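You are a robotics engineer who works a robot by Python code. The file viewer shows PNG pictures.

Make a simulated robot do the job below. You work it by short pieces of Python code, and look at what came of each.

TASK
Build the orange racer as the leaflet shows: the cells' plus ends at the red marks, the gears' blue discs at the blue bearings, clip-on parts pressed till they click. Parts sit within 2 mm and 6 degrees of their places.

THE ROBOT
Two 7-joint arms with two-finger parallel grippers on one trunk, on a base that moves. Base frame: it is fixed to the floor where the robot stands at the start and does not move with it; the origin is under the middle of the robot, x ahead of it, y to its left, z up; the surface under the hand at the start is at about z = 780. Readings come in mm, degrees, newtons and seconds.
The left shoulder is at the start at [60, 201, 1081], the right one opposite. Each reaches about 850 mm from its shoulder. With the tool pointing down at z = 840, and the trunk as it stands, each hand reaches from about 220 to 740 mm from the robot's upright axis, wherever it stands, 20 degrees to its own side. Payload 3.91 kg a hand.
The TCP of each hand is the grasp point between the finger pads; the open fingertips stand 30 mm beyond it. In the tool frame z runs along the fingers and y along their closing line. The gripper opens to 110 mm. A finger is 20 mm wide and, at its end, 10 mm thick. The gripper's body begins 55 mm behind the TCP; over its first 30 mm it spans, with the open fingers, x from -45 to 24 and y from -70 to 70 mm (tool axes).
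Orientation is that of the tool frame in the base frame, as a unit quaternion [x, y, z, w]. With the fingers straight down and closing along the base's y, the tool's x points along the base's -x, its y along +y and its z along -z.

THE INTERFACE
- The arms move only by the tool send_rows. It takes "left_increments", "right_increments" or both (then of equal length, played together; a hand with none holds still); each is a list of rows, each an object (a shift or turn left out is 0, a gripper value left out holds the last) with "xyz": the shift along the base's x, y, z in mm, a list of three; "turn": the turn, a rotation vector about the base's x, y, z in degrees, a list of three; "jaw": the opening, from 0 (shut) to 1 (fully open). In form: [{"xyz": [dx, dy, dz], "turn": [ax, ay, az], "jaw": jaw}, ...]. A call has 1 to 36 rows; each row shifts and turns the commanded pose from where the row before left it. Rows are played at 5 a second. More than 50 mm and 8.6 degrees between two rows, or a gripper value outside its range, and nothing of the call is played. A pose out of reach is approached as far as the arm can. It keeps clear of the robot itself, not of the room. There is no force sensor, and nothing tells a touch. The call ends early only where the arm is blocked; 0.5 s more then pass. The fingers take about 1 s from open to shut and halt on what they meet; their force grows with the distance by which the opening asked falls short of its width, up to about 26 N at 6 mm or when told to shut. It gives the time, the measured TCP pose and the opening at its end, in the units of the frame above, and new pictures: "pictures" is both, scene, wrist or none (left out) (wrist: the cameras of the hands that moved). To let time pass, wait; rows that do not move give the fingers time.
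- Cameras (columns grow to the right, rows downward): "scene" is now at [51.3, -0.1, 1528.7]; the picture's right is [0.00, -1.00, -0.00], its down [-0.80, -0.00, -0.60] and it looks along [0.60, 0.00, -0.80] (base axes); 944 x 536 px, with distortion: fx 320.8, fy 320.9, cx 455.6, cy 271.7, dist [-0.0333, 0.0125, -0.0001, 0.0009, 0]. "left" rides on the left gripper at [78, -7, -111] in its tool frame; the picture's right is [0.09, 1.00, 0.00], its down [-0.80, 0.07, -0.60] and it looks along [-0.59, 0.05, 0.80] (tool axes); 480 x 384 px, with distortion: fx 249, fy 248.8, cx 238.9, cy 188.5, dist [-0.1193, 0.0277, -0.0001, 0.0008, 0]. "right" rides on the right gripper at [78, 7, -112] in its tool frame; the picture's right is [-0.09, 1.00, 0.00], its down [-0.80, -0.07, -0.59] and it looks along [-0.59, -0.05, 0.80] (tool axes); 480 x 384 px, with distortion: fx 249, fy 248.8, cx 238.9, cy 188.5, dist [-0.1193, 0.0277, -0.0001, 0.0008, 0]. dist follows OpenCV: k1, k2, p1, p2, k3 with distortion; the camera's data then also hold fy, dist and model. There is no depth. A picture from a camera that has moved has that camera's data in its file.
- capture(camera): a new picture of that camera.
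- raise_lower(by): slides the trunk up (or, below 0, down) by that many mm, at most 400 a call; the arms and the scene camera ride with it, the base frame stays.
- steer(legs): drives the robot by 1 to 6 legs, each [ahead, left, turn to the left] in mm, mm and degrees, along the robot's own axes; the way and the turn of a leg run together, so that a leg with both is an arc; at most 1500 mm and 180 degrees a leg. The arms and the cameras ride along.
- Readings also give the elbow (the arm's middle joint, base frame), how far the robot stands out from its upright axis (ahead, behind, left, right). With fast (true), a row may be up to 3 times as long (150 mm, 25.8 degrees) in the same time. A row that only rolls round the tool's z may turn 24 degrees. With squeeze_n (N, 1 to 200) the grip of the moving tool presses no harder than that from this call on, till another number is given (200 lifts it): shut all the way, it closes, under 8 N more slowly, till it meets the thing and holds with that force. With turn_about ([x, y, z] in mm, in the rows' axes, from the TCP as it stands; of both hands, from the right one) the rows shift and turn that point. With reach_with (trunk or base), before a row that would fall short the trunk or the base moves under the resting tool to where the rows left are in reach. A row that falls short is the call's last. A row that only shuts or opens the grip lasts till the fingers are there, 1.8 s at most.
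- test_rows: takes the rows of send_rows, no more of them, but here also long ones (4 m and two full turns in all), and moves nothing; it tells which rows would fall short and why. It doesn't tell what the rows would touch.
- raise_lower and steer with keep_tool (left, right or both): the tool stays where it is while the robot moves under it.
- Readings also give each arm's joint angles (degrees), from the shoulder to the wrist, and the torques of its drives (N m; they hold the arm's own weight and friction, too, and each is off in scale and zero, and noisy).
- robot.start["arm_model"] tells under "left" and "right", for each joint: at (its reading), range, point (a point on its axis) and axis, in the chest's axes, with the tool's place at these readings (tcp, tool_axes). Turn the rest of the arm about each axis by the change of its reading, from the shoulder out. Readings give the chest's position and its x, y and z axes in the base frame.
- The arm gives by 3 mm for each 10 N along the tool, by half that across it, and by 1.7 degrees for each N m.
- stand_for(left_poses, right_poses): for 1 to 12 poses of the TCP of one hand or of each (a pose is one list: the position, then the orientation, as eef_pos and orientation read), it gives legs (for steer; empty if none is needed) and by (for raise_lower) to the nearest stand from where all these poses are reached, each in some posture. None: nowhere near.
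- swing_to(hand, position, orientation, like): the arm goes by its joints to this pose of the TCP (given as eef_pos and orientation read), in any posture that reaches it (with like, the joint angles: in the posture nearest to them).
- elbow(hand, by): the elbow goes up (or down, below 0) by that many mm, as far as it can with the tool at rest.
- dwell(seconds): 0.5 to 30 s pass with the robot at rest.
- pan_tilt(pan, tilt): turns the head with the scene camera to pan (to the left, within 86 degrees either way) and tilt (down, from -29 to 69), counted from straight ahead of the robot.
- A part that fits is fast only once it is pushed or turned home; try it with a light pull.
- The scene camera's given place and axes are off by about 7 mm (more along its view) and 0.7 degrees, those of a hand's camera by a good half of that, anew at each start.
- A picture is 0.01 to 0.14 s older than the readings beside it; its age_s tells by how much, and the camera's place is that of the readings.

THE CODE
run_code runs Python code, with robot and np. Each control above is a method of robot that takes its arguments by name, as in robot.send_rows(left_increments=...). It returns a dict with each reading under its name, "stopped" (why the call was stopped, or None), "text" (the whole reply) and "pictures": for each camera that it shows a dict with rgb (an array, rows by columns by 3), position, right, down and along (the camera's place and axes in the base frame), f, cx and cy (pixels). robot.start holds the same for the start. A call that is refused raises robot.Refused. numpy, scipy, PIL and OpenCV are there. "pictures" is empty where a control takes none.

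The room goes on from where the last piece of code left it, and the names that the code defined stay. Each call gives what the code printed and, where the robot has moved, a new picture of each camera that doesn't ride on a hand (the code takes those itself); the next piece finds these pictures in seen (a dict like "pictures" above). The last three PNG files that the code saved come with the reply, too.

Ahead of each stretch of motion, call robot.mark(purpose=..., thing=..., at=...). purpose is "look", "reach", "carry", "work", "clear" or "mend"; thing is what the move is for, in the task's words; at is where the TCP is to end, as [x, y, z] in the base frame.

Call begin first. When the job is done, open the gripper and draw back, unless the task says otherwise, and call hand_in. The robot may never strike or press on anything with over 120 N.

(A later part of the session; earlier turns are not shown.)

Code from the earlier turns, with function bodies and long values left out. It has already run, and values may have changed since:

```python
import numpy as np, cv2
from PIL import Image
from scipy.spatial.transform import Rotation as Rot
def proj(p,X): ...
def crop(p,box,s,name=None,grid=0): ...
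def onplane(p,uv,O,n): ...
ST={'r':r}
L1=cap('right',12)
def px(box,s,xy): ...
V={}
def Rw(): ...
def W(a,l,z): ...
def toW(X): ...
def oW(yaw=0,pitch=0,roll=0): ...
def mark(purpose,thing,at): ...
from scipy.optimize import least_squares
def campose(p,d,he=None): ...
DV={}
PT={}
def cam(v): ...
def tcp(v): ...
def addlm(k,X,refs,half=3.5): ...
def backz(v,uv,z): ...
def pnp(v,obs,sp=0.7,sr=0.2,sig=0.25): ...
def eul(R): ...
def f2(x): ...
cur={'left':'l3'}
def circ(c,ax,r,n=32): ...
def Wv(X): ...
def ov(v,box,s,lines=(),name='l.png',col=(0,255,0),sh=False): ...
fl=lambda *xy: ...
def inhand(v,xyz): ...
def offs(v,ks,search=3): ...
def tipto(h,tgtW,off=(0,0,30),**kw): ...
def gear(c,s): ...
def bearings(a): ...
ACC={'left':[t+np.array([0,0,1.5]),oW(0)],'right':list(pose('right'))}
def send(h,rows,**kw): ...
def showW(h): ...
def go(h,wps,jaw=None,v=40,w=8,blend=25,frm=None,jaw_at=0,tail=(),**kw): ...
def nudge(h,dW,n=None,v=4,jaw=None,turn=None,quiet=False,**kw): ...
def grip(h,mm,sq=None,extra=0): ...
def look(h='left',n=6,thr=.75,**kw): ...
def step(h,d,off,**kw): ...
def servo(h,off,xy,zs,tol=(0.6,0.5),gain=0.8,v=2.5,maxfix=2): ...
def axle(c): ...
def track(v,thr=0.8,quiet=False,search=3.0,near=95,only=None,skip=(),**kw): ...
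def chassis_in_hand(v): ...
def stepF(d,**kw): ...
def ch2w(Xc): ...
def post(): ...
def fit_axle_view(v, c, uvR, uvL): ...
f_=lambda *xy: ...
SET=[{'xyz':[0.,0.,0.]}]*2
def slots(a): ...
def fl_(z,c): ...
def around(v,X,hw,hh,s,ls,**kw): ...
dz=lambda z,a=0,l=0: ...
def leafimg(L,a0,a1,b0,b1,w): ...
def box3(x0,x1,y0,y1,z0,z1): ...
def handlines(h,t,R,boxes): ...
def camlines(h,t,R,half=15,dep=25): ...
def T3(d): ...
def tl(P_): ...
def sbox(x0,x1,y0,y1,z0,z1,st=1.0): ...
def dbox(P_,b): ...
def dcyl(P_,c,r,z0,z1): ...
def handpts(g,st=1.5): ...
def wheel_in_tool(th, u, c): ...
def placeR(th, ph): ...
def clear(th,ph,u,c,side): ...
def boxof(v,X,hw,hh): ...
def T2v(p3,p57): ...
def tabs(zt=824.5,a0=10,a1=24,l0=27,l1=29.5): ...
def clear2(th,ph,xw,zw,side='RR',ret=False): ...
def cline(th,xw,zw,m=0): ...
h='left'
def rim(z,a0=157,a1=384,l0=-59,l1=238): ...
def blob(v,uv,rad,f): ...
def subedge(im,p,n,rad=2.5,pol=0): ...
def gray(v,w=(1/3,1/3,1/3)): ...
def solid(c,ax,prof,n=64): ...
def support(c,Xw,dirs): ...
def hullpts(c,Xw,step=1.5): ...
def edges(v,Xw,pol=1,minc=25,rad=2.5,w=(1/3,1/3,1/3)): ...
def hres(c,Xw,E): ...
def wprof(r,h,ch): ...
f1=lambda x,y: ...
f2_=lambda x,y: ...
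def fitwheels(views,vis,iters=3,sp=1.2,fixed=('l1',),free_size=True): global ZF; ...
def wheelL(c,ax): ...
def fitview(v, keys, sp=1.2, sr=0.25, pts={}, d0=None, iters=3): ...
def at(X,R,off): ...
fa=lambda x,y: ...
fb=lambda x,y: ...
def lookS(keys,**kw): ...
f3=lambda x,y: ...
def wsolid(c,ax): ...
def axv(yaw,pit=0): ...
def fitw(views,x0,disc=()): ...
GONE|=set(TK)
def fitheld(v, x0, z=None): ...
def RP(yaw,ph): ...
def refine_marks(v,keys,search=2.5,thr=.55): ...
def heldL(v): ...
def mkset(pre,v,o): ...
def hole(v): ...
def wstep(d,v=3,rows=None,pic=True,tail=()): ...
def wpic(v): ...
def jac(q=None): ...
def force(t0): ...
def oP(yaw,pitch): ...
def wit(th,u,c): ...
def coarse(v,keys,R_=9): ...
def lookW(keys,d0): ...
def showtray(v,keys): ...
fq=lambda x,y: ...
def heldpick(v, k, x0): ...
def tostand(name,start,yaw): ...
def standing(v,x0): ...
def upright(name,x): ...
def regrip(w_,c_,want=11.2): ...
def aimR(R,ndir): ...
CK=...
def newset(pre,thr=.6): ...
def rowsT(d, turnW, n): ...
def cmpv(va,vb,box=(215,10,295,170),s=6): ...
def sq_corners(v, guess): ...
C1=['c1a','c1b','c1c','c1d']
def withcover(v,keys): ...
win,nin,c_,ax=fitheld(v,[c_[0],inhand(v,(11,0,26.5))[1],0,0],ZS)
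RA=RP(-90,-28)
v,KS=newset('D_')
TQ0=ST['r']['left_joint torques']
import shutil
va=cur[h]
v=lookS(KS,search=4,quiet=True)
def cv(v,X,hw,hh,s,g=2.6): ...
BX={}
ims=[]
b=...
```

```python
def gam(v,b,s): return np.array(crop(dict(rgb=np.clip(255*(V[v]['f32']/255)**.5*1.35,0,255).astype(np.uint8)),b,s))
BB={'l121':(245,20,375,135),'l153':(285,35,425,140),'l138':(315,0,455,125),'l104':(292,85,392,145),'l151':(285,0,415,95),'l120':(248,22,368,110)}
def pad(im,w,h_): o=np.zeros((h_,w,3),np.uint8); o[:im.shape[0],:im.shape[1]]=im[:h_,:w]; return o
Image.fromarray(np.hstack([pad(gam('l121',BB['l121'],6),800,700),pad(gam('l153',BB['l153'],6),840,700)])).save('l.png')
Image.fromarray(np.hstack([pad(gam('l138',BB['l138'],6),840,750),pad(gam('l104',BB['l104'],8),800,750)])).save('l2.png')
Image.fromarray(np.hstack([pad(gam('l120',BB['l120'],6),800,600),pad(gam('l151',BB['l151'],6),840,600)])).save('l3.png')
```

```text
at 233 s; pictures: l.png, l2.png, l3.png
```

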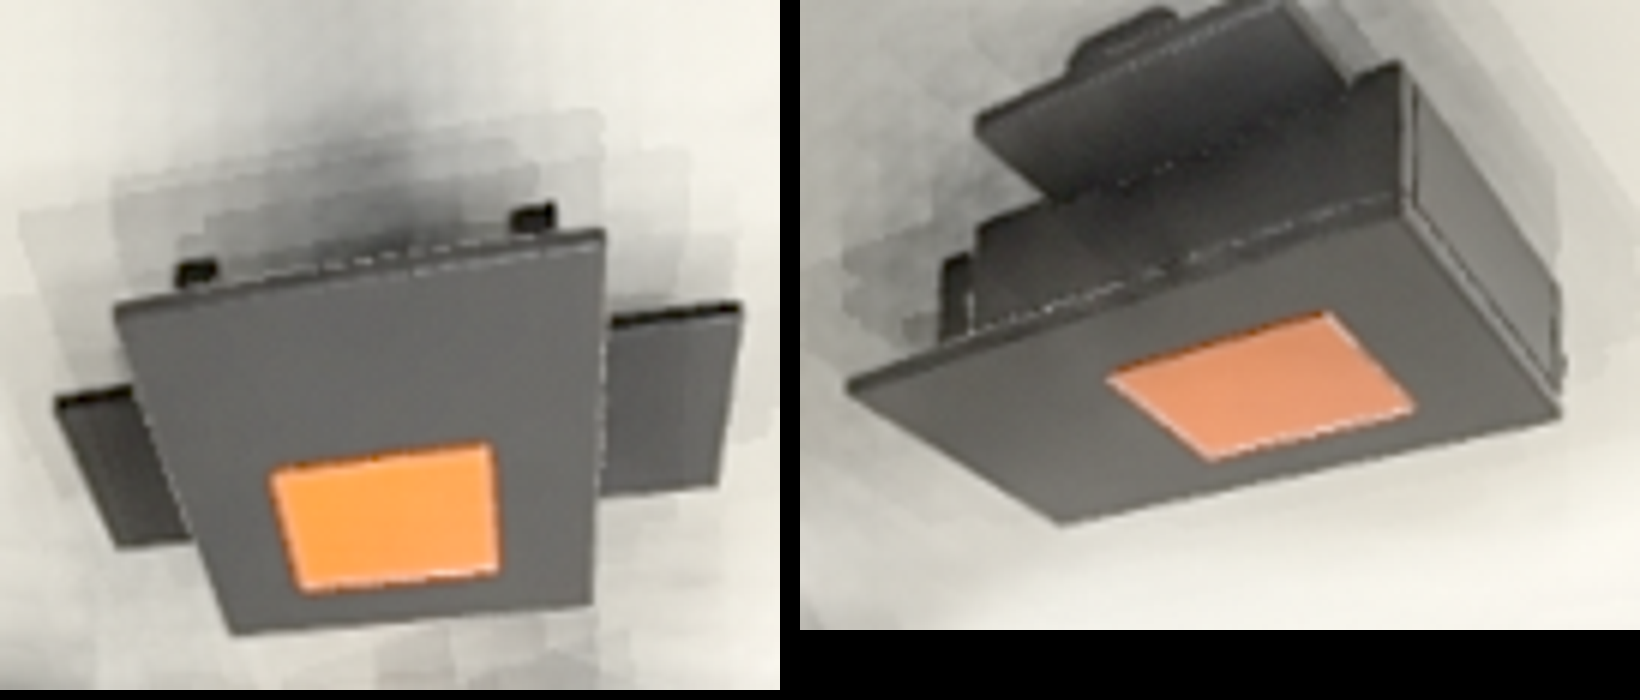

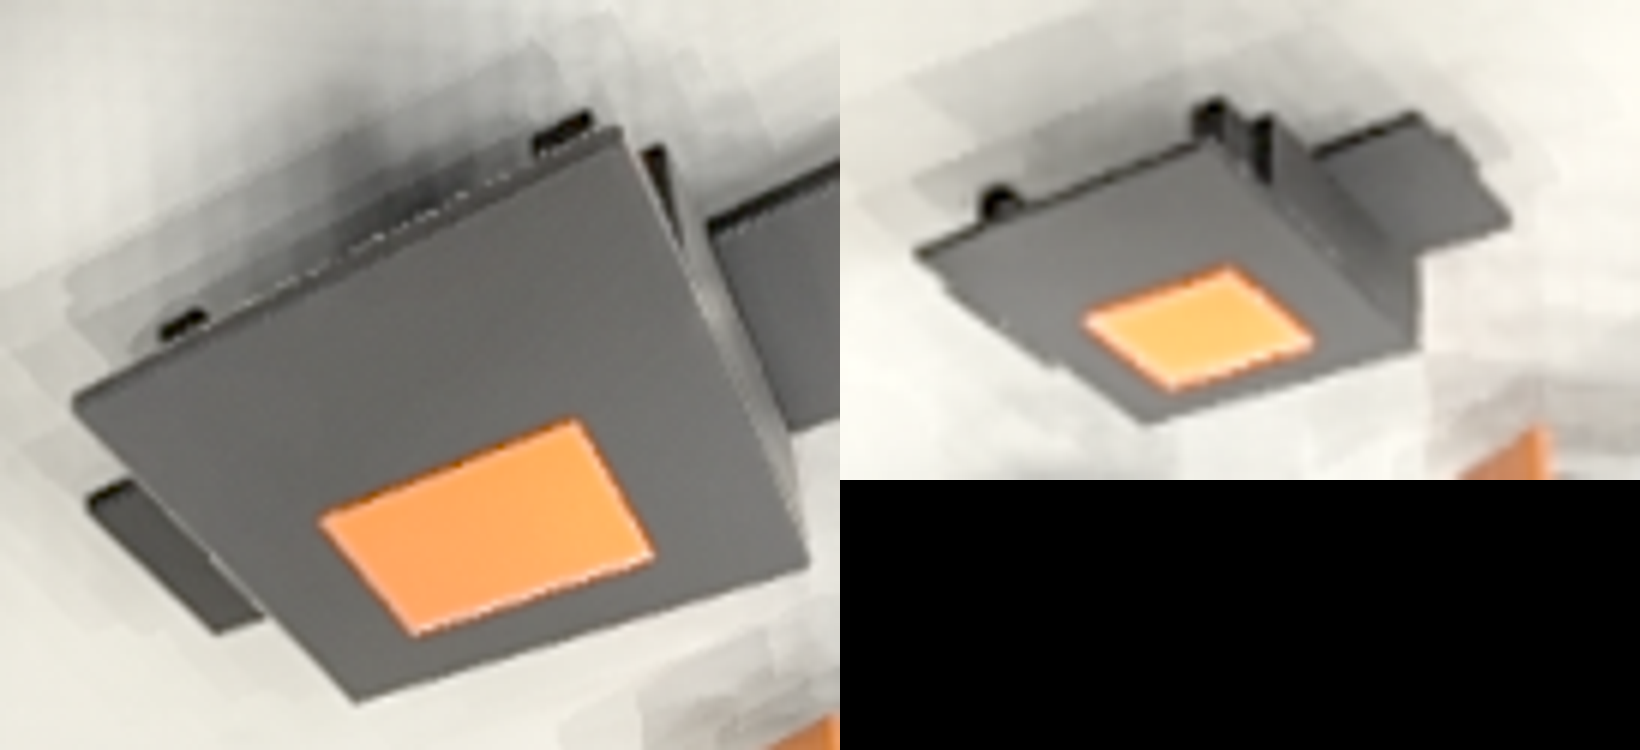

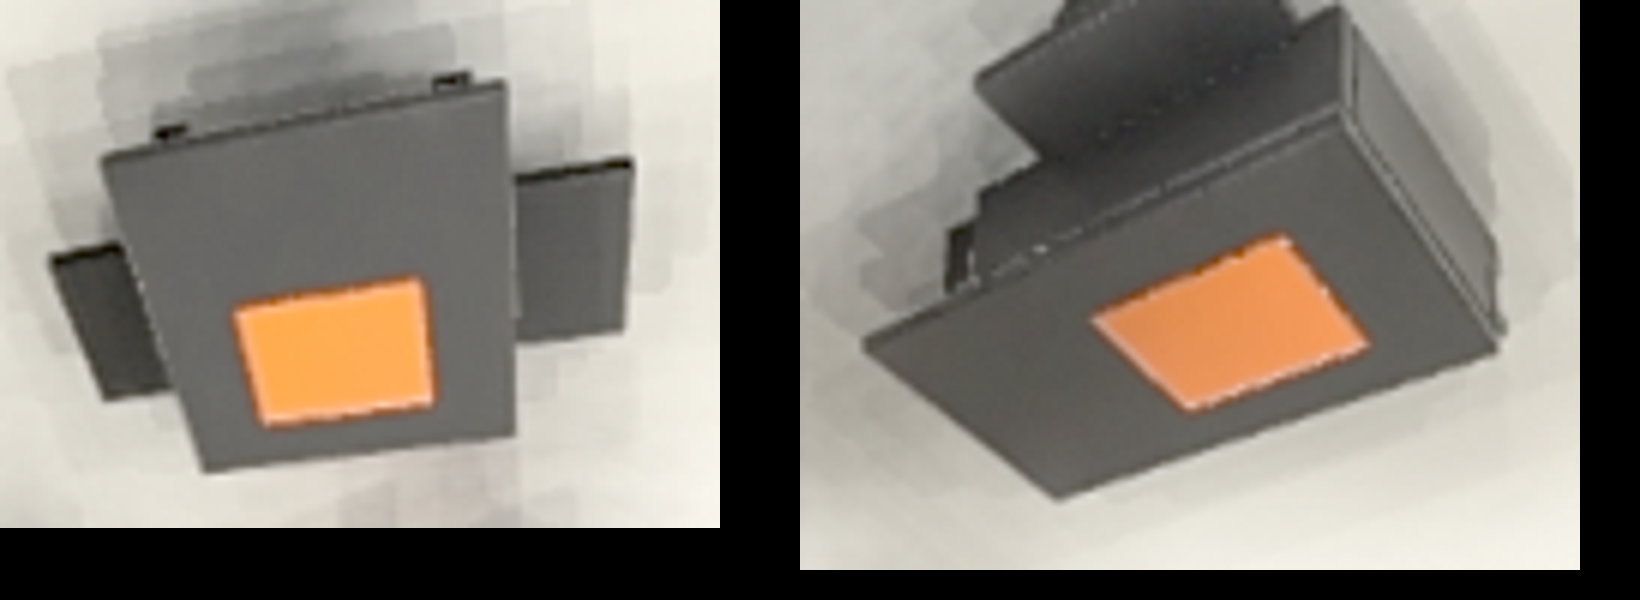

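```python
CO={'l121':(6,0,{'T00':(116,312),'T01':(606,240),'T11':(593,604),'T10':(233,636),'F01':(741,312),'F11':(719,485),'F00':(54,408),'F10':(117,549),'G1o':(557,203),'G1i':(511,209),'G0i':(217,259),'G0o':(177,263)}),
'l153':(6,800,{'T01':(845,390),'T00':(1064,526),'T10':(1563,416),'T11':(1405,213),'F01':(975,128),'S11':(1398,62),'S01':(982,222),'G1o':(945,258),'S10':(1561,285)}),
'l138':(6,0,{'T00':(72,408),'T01':(621,137),'T11':(809,565),'T10':(356,703),'F00':(87,507),'F10':(216,637),'G1o':(591,109),'G1i':(533,137),'S01':(666,145),'G0i':(204,309),'G0o':(160,328)}),
'l104':(8,840,{'T00':(915,254),'T01':(1216,152),'T11':(1420,348),'T10':(1144,426),'F11':(1512,226),'S01':(1277,112)}),
'l120':(6,0,{'T00':(102,163),'T01':(506,89),'T11':(516,435),'T10':(204,473),'F01':(633,166),'F11':(623,330),'F00':(49,264),'F10':(104,402)}),
'l151':(6,800,{'T01':(863,346),'T00':(1058,501),'T10':(1500,351),'T11':(1344,118),'F01':(975,86),'S11':(1341,3),'S01':(985,189),'G1o':(950,228)})}
PN=['x0','x1','w','f0','f1','fw','fz','s0','sz','g0','go','gi','gz','o']
def covpts(p):
    P_={}
    for j,s in ((0,-1),(1,1)):
        P_['T0%d'%j]=(p['x0'],s*p['w'],0);P_['T1%d'%j]=(p['x1'],s*p['w'],0)
        P_['F0%d'%j]=(p['f0'],s*p['fw'],-p['fz']);P_['F1%d'%j]=(p['f1'],s*p['fw'],-p['fz'])
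        P_['S0%d'%j]=(p['s0'],s*p['w'],-p['sz']);P_['S1%d'%j]=(p['x1'],s*p['w'],-p['sz'])
        P_['G%do'%j]=(p['g0'],s*p['go'],-p['gz']);P_['G%di'%j]=(p['g0'],s*p['gi'],-p['gz'])
    o_=p['o'];P_.update(c1a=(-o_,o_,.15),c1b=(o_,o_,.15),c1c=(o_,-o_,.15),c1d=(-o_,-o_,.15)); return P_
def camd(v,d):
    t,R=campose(V[v],d);M=R.as_matrix();q=dict(V[v]);q.update(position=t,right=M[:,0],down=M[:,1],along=M[:,2]);return q
obsC={v_:{k_:np.array(px(BB[v_],s,(xy[0]-ox,xy[1]))) for k_,xy in d.items()} for v_,(s,ox,d) in CO.items()}
for v_ in obsC:
    G=sq_corners(v_,proj(cam(v_),[PT[k_] for k_ in C1])); obsC[v_].update(dict(zip(C1,G)))
print([f2(toW(PT[k_])) for k_ in C1])
vs=list(obsC); D0={v_:DV[v_].copy() for v_ in vs}
def Rc(e): return Rot.from_euler('ZYX',e,degrees=True)
def f(x):
    p=dict(zip(PN,x[:14]));P_=covpts(p);R_=Rc(x[17:20]);res=[]
    for i,v_ in enumerate(vs):
        d=x[20+6*i:26+6*i];c=camd(v_,D0[v_]+d);ks=list(obsC[v_])
        res.append((proj(c,Wv(x[14:17]+R_.apply([P_[k_] for k_ in ks])))-np.array([obsC[v_][k_] for k_ in ks])).ravel()/.3); res+=[d[:3]/.6,d[3:]/.15]
    return np.concatenate(res)
x0=np.r_[-19,10,12,-8,8,20,7,-12,8,-16,10,8,8,6,263,53,790.3,45,-7,0,np.zeros(6*len(vs))]
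s=least_squares(f,x0,loss='soft_l1',f_scale=2); CP=dict(zip(PN,s.x[:14])); print({k_:round(float(a),2) for k_,a in CP.items()},s.x[14:20].round(2),s.cost,len(s.fun))
CV1=s.x[14:20].copy()
for i,v_ in enumerate(vs): DV[v_]=D0[v_]+s.x[20+6*i:26+6*i]; print(v_,f2(s.x[20+6*i:26+6*i]))
def cov2loc(v_,uv,plane,val,pose_=None):
    pose_=CV1 if pose_ is None else pose_; R_=Rw()*Rc(pose_[3:]); n=np.eye(3)[plane]; X=onplane(cam(v_),[uv],W(*pose_[:3])+R_.apply(n*val),R_.apply(n))[0]
    return R_.inv().apply(X-W(*pose_[:3]))
for xy in ((1067,72),(1083,43),(1150,8),(1178,12),(977,115)): print(xy,[f2(cov2loc('l153',px(BB['l153'],6,(xy[0]-800,xy[1])),1,y)) for y in (CP['fw'],CP['fw']-1)])
for xy in ((945,258),(972,250)): print(f2(cov2loc('l153',px(BB['l153'],6,(xy[0]-800,xy[1])),1,CP['go'])))
```

```text
['[255.01 52.18 789.33]', '[261.55 61.79 791.01]', '[271.26 54.72 791.39]', '[264.23 44.84 790.00]']
{'x0': -19.54, 'x1': 11.67, 'w': 11.62, 'f0': -5.61, 'f1': 9.81, 'fw': 19.52, 'fz': 7.05, 's0': -10.66, 'sz': 7.87, 'g0': -14.41, 'go': 9.88, 'gi': 7.64, 'gz': 7.89, 'o': 5.99} [262.9  53.1 790.2  54.4  -6.1  -0.1] 87.36634167491819 192
l121 [0.09 -0.03 -0.05 -0.06 0.04 0.00]
l153 [-0.44 0.27 0.29 0.02 -0.04 0.01]
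l138 [0.58 -0.03 -0.44 -0.03 0.01 -0.15]
l104 [0.11 -0.26 -0.03 -0.02 -0.08 0.10]
l120 [0.08 -0.05 -0.04 0.02 -0.02 0.03]
l151 [-0.40 0.11 0.27 0.06 0.03 0.01]
(1067, 72) ['[-0.50 19.52 -7.95]', '[-1.16 18.52 -8.86]']
(1083, 43) ['[0.29 19.52 -9.16]', '[-0.35 18.52 -10.09]']
(1150, 8) ['[3.71 19.52 -9.37]', '[3.13 18.52 -10.31]']
(1178, 12) ['[5.10 19.52 -8.47]', '[4.54 18.52 -9.39]']
(977, 115) ['[-5.53 19.52 -7.84]', '[-6.29 18.52 -8.75]']
[-14.39 9.88 -7.85]
[-12.53 9.88 -7.69]
at 233 s; pictures: none, as the robot has not moved
```

```python
def segedges(v,segs,w=(1/3,1/3,1/3),rad=2.5,step=1.5,minc=12):
    c=cam(v);out=[]
    for i,sg in enumerate(segs):
        a,b=proj(c,Wv(sg[:2] if isinstance(sg,np.ndarray) else sg[0])); ww=w if isinstance(sg,np.ndarray) else sg[1]
        L=np.linalg.norm(b-a); 
        if L<3: continue
        t=(b-a)/L;n=np.array([t[1],-t[0]]);s=np.arange(1.2,L-1.2,step)/L
        S3=sg if isinstance(sg,np.ndarray) else sg[0]
        p=proj(c,Wv(S3[0]+s[:,None]*(S3[1]-S3[0]))); N=np.tile(n,(len(p),1)); im=gray(v,ww)
        for r_ in (rad,1.5):
            off,cc=subedge(im,p,N,r_); p=p+np.clip(off,-r_,r_)[:,None]*N
        k=(np.abs(cc)>minc)&(p[:,0]>3)&(p[:,0]<476)&(p[:,1]>3)
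        if k.sum()>1:
            sgn=np.sign(np.median(cc[k])); k&=cc*sgn>0
            out.append((i,s[k],p[k],n))
    return out
def fitbody(v,segs,x0,sig,iters=3,rad=3,show=True,**kw):
    # segs: list of (2x3 local points, colour weights); x = centre, yaw, pitch, roll in W
    x=np.array(x0,float);x0=x.copy();sig=np.array(sig,float); vs=[v] if isinstance(v,str) else v
    tr=lambda x,P_:x[:3]+Rc(x[3:]).apply(P_)
    for it in range(iters):
        E={v_:segedges(v_,[(tr(x,np.array(s[0],float)),s[1]) for s in segs],rad=rad if it==0 else 2,**kw) for v_ in vs}
        def f(x):
            r=[(x-x0)/sig*.3]
            for v_ in vs:
                c=cam(v_)
                for i,s,p,n in E[v_]:
                    S3=tr(x,np.array(segs[i][0],float)); r.append((proj(c,Wv(S3[0]+s[:,None]*(S3[1]-S3[0])))-p)@n)
            return np.concatenate(r)
        so=least_squares(f,x,loss='soft_l1',f_scale=.3);x=so.x
    if show: print('fit',f2(x),'rms',round(float(np.sqrt(np.mean(so.fun[6:]**2))),2),len(so.fun)-6)
    return x
def place(x,Ls): return [np.array(x[:3])+Rc(x[3:]).apply(np.array(L,float)) for L in Ls]
GR=(1/3,1/3,1/3);OR=(.5,0,-.5)
P_=covpts(CP)
SQ=[([P_[C1[i]],P_[C1[(i+1)%4]]],OR) for i in range(4)]
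def coverL():
    o=[[P_[k] for k in('T00','T01','T11','T10','T00')],[P_[k] for k in C1+['c1a']]]
    for j,s in((0,-1),(1,1)):
        o+=[[(CP['f0'],s*CP['w'],-CP['fz']),P_['F0%d'%j],P_['F1%d'%j],(CP['f1'],s*CP['w'],-CP['fz'])],[P_['T1%d'%j],P_['S1%d'%j],P_['S0%d'%j]]]
    return o+[[P_['S10'],P_['S11']]]
CV2=fitbody('l103',SQ+[([P_['T00'],P_['T01']],GR),([P_['T10'],P_['T11']],GR)],[228.5,132.5,790.2,85,-6.1,0],[3,3,.05,10,.05,.05],rad=4,iters=4)
ims=[around(v_,CV2[:3],45,35,7,place(CV2,coverL())) for v_ in('l103','l1')]
Image.fromarray(np.hstack(ims)).save('l.png')
f3=lambda x,y:np.array(px((0,0),3,(x,y)))
TR={'r2':{'l103':(988,571),'l104':(1094,511),'l137':(1173,441)},'r3':{'l103':(1205,536),'l104':(1378,508),'l120':(1093,512)},'r4':{'l120':(250,318),'l137':(556,386),'l151':(1248,438)},'knob':{'l103':(1197,441),'l120':(1210,452)},'r1':{'l103':(1024,200),'l104':(1387,181)}}
for k_,d in TR.items(): print(k_,T3(d))
```

```text
fit [227.88 132.70 790.22 98.38 -6.14 -0.00] rms 0.67 63
r2 ('[351.17 123.43 788.63]', [[-0.4, 0.3], [0.4, 0.2], [0.3, -0.8]])
r3 ('[320.85 202.69 787.58]', [[-0.6, 0.8], [0.5, -0.5], [0.7, -0.2]])
r4 ('[351.93 -24.74 788.83]', [[0.2, 0.2], [-0.2, 0.2], [-0.1, -0.3]])
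knob ('[270.76 166.84 789.31]', [[-0.1, 0.5], [0.5, -0.5]])
r1 ('[199.74 75.87 788.53]', [[-0.3, 0.3], [0.8, -0.4]])
at 233 s; pictures: l.png
```

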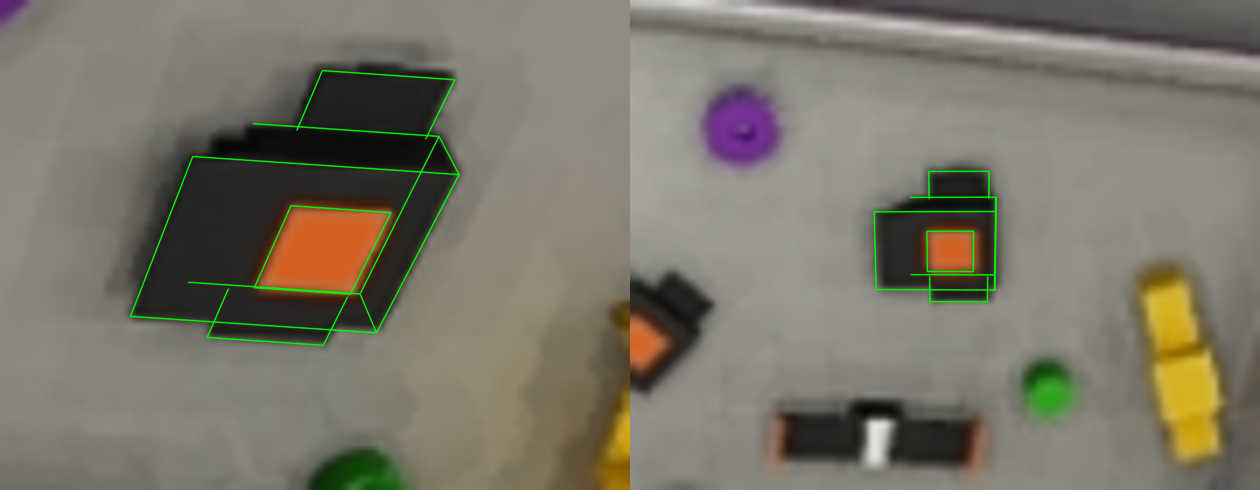

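```python
SQ=[(s[0],GR) for s in SQ]
CV2=fitbody('l103',SQ+[([P_['T00'],P_['T01']],GR),([P_['T10'],P_['T11']],GR)],CV2,[3,3,.05,10,.05,.05])
RT={'r1':(199.8,76,788.5),'r2':(351.2,123.4,788.5),'r3':(320.9,202.7,788.3),'r4':(351.9,-24.7,788.5),'knob':(270.8,166.8,789.3)}
def toolR(x,sx): return Rw()*Rc(x[3:])*Rot.from_matrix(np.diag([sx,-sx,-1.]))
CO_F=np.array([-2.1,0,25.5]); RK=toolR(CV2,1); print(f2(eul(RK)))
G=at(CV2[:3],RK,CO_F); mark('reach','front gear cover',G)
p0,R0=ACC[h]; Ra=RP(-88,-12)
wps=[(p0+Rw().apply([0,-7,1]),R0),(p0+Rw().apply([10,-8,36]),R0),(W(60,10,915),Ra),(G+Rw().apply([-18,-8,62]),RK),(G+[0,0,22],RK)]
r=go(h,wps,v=34,w=7,blend=22,jaw=30,jaw_at=4,tail=SET)
v=look(h,quiet=True,only=()); x=fitbody(v,SQ,CV2,[4,4,.05,5,.05,.05],rad=6,iters=4)
ov(v,(140,20,360,190),6,place(x,coverL()),'l.png'); crop(V[v],(0,0,480,260),3,'l2.png')
```

```text
fit [227.87 132.76 790.25 99.28 -6.17 -0.01] rms 0.66 63
[-80.72 0.01 -6.17]
left W [228.1 134.1 836.9] ypr [-81.4   0.2  -6.2] err [ 0.2  2.  -0.9] gap 30.9 q [-2.6, 59.6, 1.9, 76.1, -35.8, 52.6, -52.8] tq [-6.0, -13.1, 1.28, -4.85, -0.14, -0.15, 0.09] t 236.3
fit [230.37 136.16 790.25 99.29 -6.17 -0.01] rms 0.12 39
at 236 s; pictures: scene, l.png, l2.png
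```

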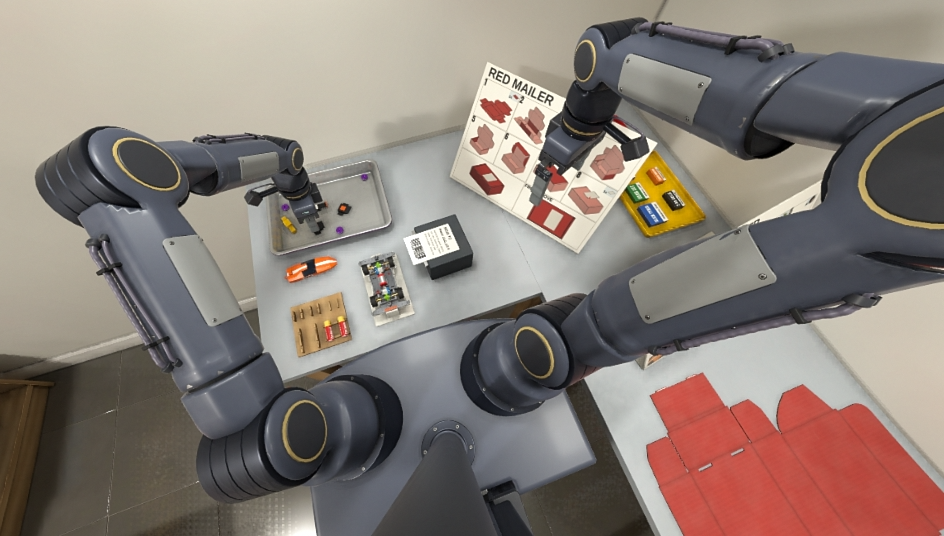

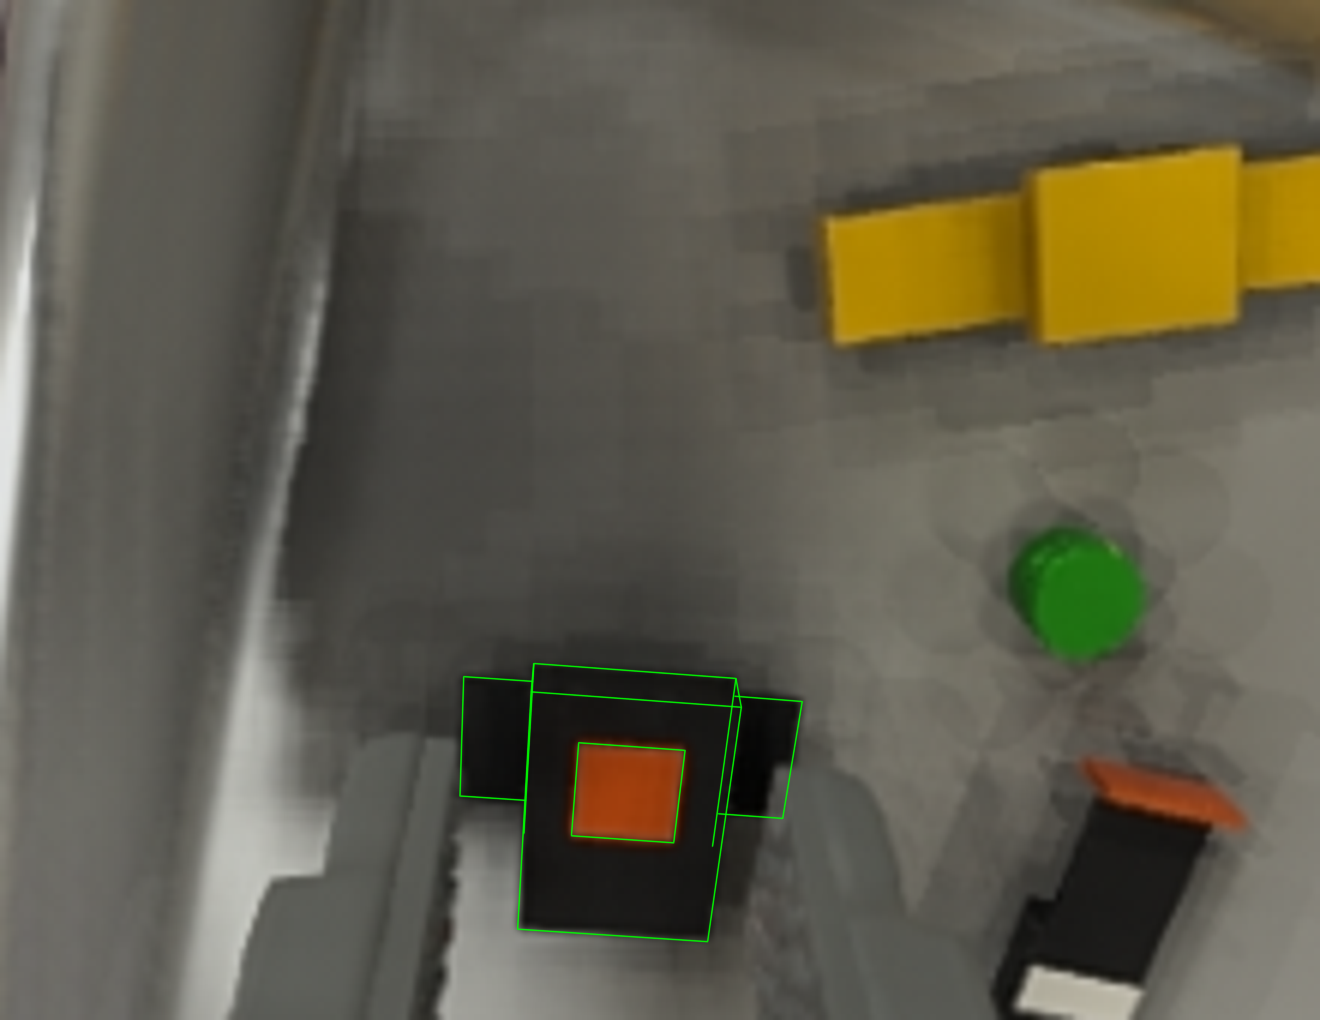

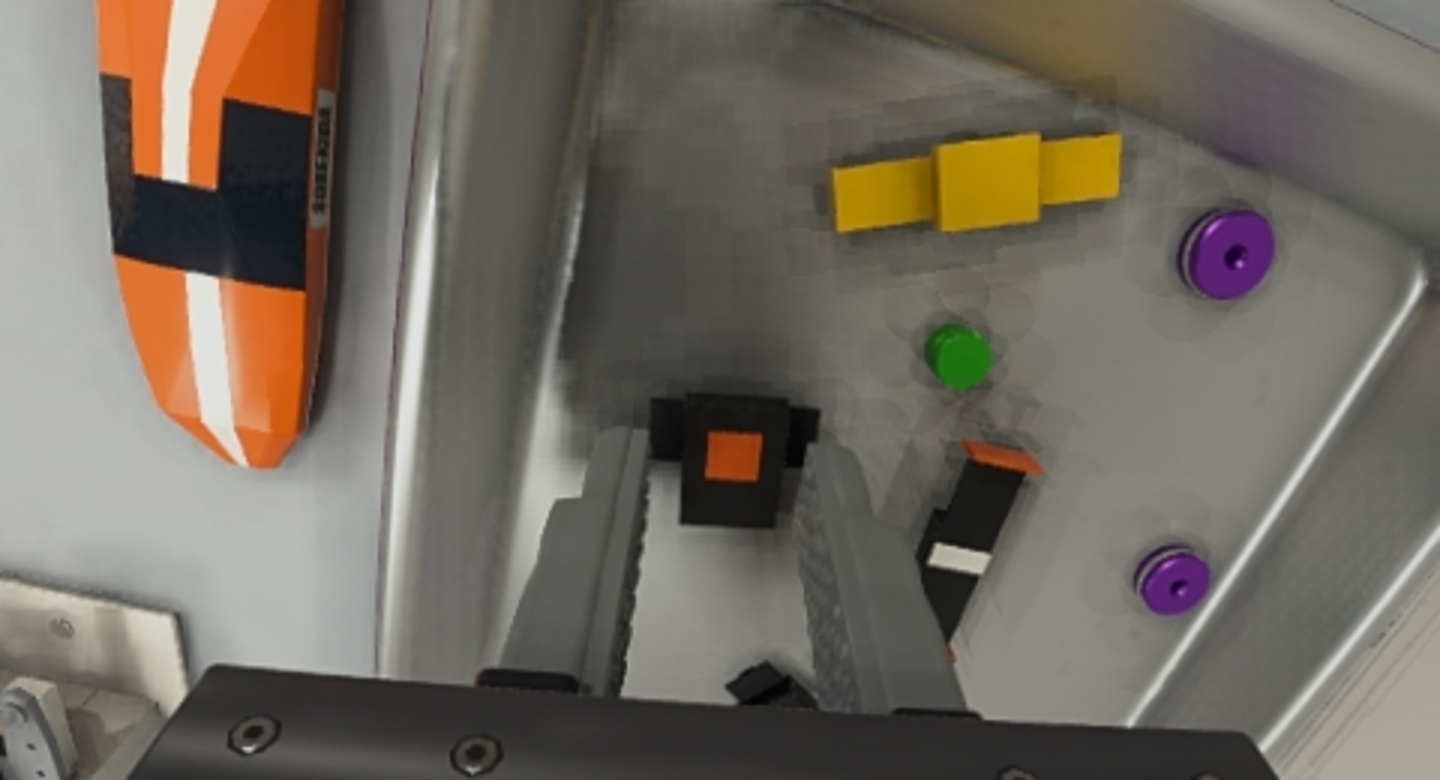

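```python
for k_ in RT: PT[k_]=W(*RT[k_])
PT['cv2']=W(*CV2[:3])
def discc(v,X,r,pol,w=GR,minc=10):
    # image place of a horizontal disc's centre from its rim
    x=np.array(X,float)
    for it in range(3):
        E=edges(v,circ(x,(0,0,1),r),pol=pol,minc=minc,rad=3 if it==0 else 2,w=w)
        s=least_squares(lambda y:hres(cam(v),circ((y[0],y[1],x[2]),(0,0,1),r,64),E),x[:2],loss='soft_l1',f_scale=.3);x[:2]=s.x
    return x
o={'cv2':proj(cam(v),[W(*x[:3])])[0],'r2':f3(1179,588),'r3':f3(1237,258),'knob':np.array(px((140,20),6,(1086,601)))}
e,sd=pnp(v,o,sp=2.5,sr=.3,sig=.4); print({k_:f2(a) for k_,a in e.items()},f2(Rw().inv().apply(DV[v][:3])),f2(DV[v][3:]),sd)
CE=[([P_['T00'],P_['T01']],GR),([P_['S10'],P_['S11']],GR)]
CV2=fitbody(v,SQ+CE,CV2,[4,4,.05,5,.05,.05],rad=3)
# landmarks of this view
vv=v; KT=[]
for k_,X,hf in (('r2',backz(v,o['r2'],788.5),7),('r3',backz(v,o['r3'],788.5),7),('knob',backz(v,o['knob'],789.3),7),('wing',backz(v,f3(957,557),791),6),('clip0',backz(v,f3(938,228),794),4),('clip1',backz(v,f3(1040,218),794),4)):
    addlm('U_'+k_,X,[v],hf); KT.append('U_'+k_)
GONE.update(KT)
d=CV2[:3]-inhand(v,CO_F); dy=CV2[3]-180-eul(tcp(v)[1])[0]; print(d,dy)
p0=ACC[h][0]; RK2=Rot.from_euler('z',dy,degrees=True)*RK
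r=go(h,[(p0+Rw().apply([d[0],d[1],d[2]+11]),RK2),(p0+Rw().apply(d+[0,0,.6]),RK2)],v=6,blend=4,tail=SET[:1])
v=lookS(KT,search=4); x=fitbody(v,SQ+CE,CV2,[2,2,.05,3,.05,.05]); print(f2(inhand(v,CO_F)-x[:3]),f2(eul(tcp(v)[1])),V[v]['err'])
ov(v,(190,110,300,190),10,place(x,coverL()),'l.png')
```

```text
{'cv2': '[0.07 0.30]', 'r2': '[-1.50 1.68]', 'r3': '[-0.16 -0.03]', 'knob': '[0.46 -0.90]'} [-2.25 -3.75 -1.80] [-0.10 0.22 -0.09] [0.3 0.3 0.7]
fit [227.77 133.00 790.22 99.83 -6.20 -0.01] rms 0.18 81
[  2.    2.  -19.3] 1.3531148319164856
left W [229.6 136.4 816.3] ypr [-79.9   0.2  -6.3] err [-0.4  2.3 -2.8] gap 30.9 q [-1.9, 62.4, 1.2, 74.4, -35.8, 51.4, -51.9] tq [-5.61, -12.82, 1.01, -4.85, -0.1, -0.1, 0.04] t 237.7
l167 tip [228.39 136.81 784.76] ypr [-80.10 0.35 -6.21] sd [0.22 0.11 0.58] d [-1.67 -2.42 -1.71 -0.09 -0.10 -0.21] n 5 bad ['U_wing'] rms [0.07]
fit [227.64 133.29 790.15 99.52 -6.26 -0.01] rms 0.22 90
[1.17 0.97 -1.15] [-80.10 0.35 -6.21] [-1.2 -0.6 -4.5  0.1 -0.3 -0.7]
at 238 s; pictures: scene, l.png
```

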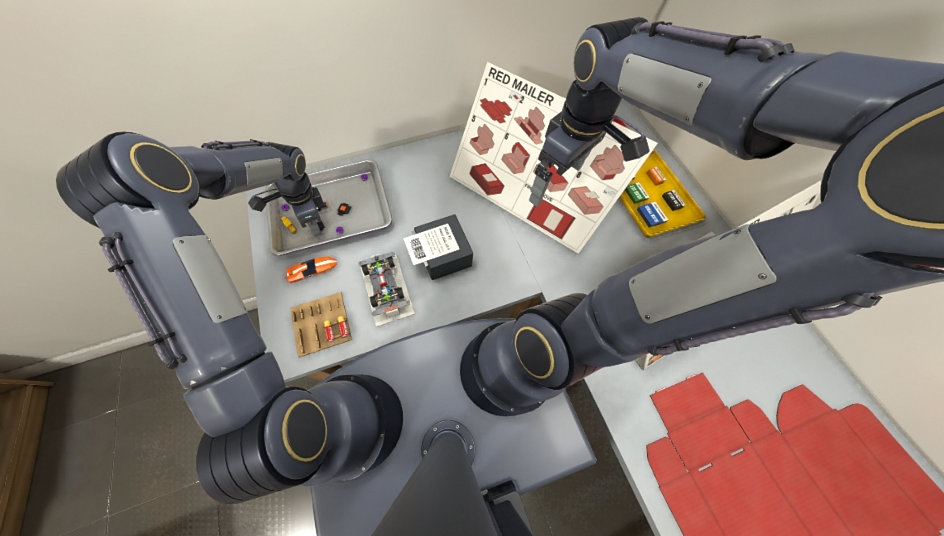

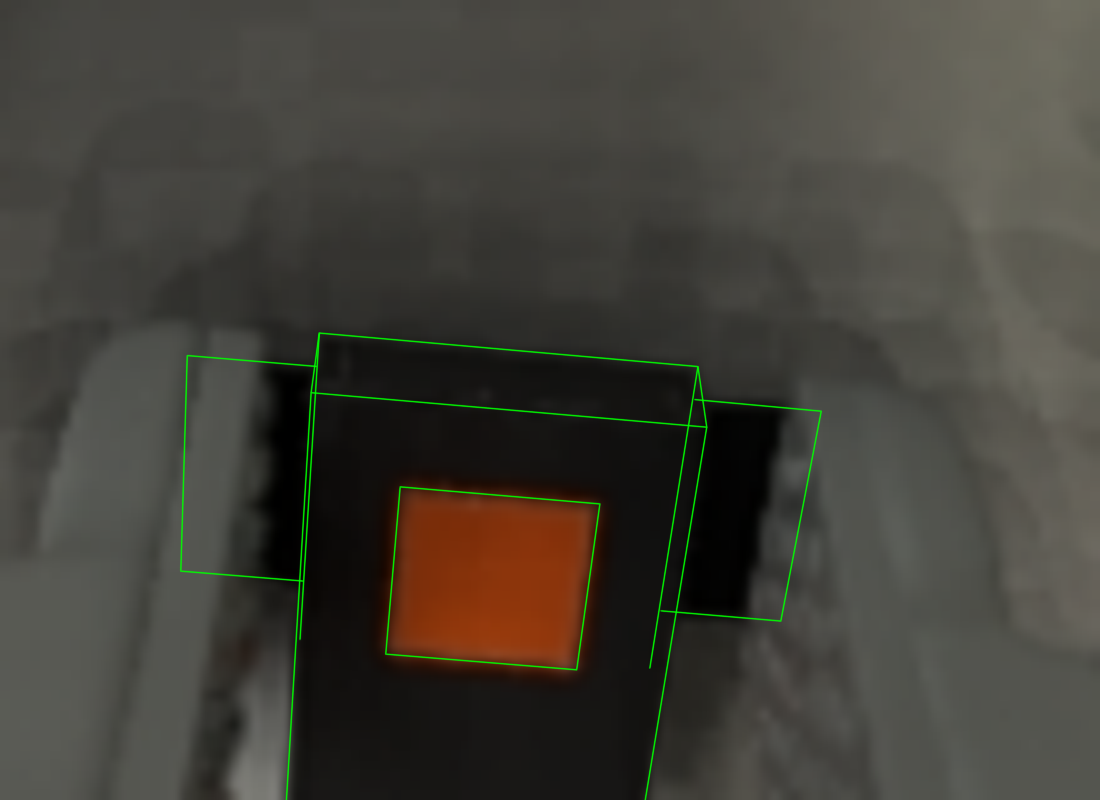

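```python
send(h,[dz(.7,-.8,-.3),{'xyz':[0.,0,0]},{'jaw':0.}]); showW(h)
v=lookS(KT,search=4); x=fitbody(v,SQ+CE,[*inhand(v,CO_F)[:2],790.2,*CV2[3:]],[2,2,.3,3,.7,.7]); print(f2(inhand(v,CO_F)-x[:3]),f2(eul(tcp(v)[1])),V[v]['err'])
def toTool(v,x):
    t,R_=tcp(v); return R_.inv().apply(W(*x[:3])-t),R_.inv()*Rw()*Rc(x[3:])
def fromTool(v,Hd):
    t,R_=tcp(v); return np.r_[toW(t+R_.apply(Hd[0])),(Rw().inv()*R_*Hd[1]).as_euler('ZYX',degrees=True)]
HD=toTool(v,x); print(f2(HD[0]),f2((HD[1]*Rot.from_matrix(np.diag([1,-1,-1.]))).as_rotvec(degrees=True)))
ov(v,(190,110,300,215),9,place(x,coverL()),'l.png')
```

```text
left W [228.3 135.4 818.5] ypr [-79.8   0.4  -6.3] err [-0.8  1.5 -1.3] gap 23.1 q [-2.1, 62.0, 1.2, 74.9, -35.9, 51.1, -51.7] tq [-5.67, -13.13, 1.51, -4.91, -0.1, -0.04, 0.03] t 238.8
l168 tip [227.56 135.77 786.51] ypr [-80.04 0.38 -6.02] sd [0.19 0.11 0.51] d [-1.29 -2.43 -2.16 -0.27 0.07 -0.22] n 6 bad [] rms [0.11]
fit [227.93 132.68 790.07 100.16 -6.91 0.25] rms 0.13 90
[0.05 0.57 0.69] [-80.04 0.38 -6.02] [-1.2 -1.2 -3.5 -0.1 -0.4 -0.7]
[-2.72 -0.15 26.13] [0.65 0.89 -0.16]
at 239 s; pictures: scene, l.png
```

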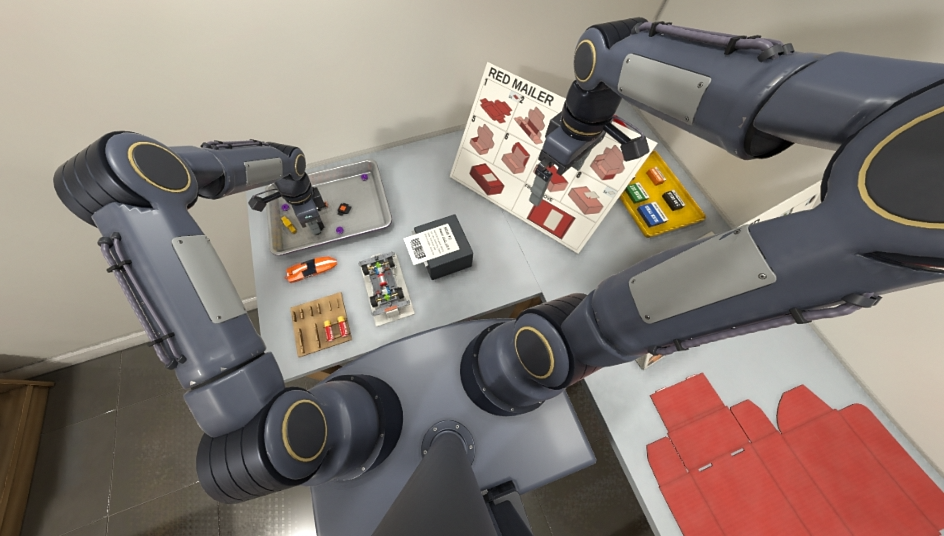

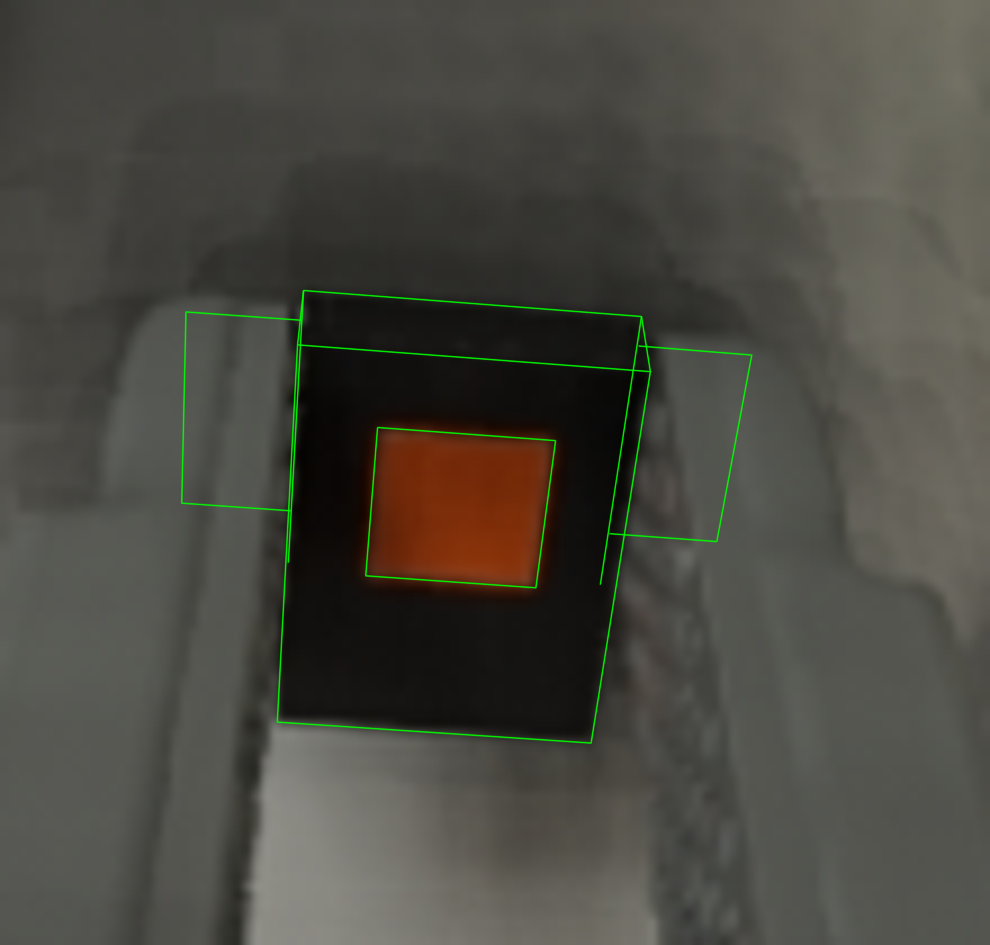

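```python
def handfor(x,Hd):
    R_=Rw()*Rc(x[3:])*Hd[1].inv(); return W(*x[:3])-R_.apply(Hd[0]),R_
HD=(HD[0],Rot.from_rotvec([0,.4,0],degrees=True)*Rot.from_matrix(np.diag([1,-1,-1.])))
XT=np.array([-39.9,0,839.6,180,0,0]); pT,RT_=handfor(XT,HD); print(f2(toW(pT)),f2(eul(RT_)))
mark('carry','front gear cover',pT)
p0,R0=ACC[h]
r=go(h,[(p0+Rw().apply([-8,-4,62]),oW(-72)),(pT+Rw().apply([25,12,42]),oW(-6)),(pT+Rw().apply([0,0,14]),RT_)],v=32,w=7,blend=25,tail=SET)
def newset(pre,thr=.6,keys=None):
    keys=keys or CK
    v=look(h,quiet=True,search=5,sp=2,sr=.6,only=keys,near=999,thr=max(thr,.7))
    o=refine_marks(v,keys,1.5,thr); e,sd=pnp(v,o,sp=2.5,sr=.8); o={k:o[k] for k in o if np.linalg.norm(e[k])<.9}; e,sd=pnp(v,o,sp=2.5,sr=.8)
    print(v,{k:f2(x) for k,x in e.items()},f2(DV[v]),sd)
    return v,mkset(pre,v,o)
v,KS=newset('E_'); x=fromTool(v,HD); print(f2(x)); x2=fitbody(v,SQ,x,[1,1,.05,1,.3,.3])
ov(v,(150,40,340,215),7,place(x,coverL())+[(L,(255,0,0)) for L in place(XT,coverL())[2:]],'l.png')
```

```text
[-42.80 0.15 865.71] [-0.00 0.00 0.40]
left W [-42.4   1.1 880.3] ypr [-0.4  0.7 -0. ] err [0.4 1.  0.6] gap 23.1 q [-46.7, 42.4, -15.6, 127.1, -16.5, 24.1, 50.0] tq [-2.74, -7.81, 0.57, -3.0, -0.02, 0.02, 0.01] t 242.1
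l169 {'hfRo': '[0.03 -0.07]', 'hfRi': '[-0.03 0.07]', 'hfLi': '[-0.04 -0.05]', 'hfLo': '[-0.12 0.09]', 'minL': '[0.09 -0.03]', 'oR0': '[-0.26 -0.28]', 'oR1': '[0.03 0.05]', 'oL0': '[0.36 -0.06]', 'oL1': '[-0.03 0.19]'} [-0.19 -0.70 1.39 0.34 0.15 0.06] [0.2 0.3 0.5]
[-39.73 0.66 855.55 179.67 -0.66 -0.97]
fit [-39.66 0.69 855.55 179.70 -0.46 -0.94] rms 0.13 44
at 242 s; pictures: scene, l.png
```

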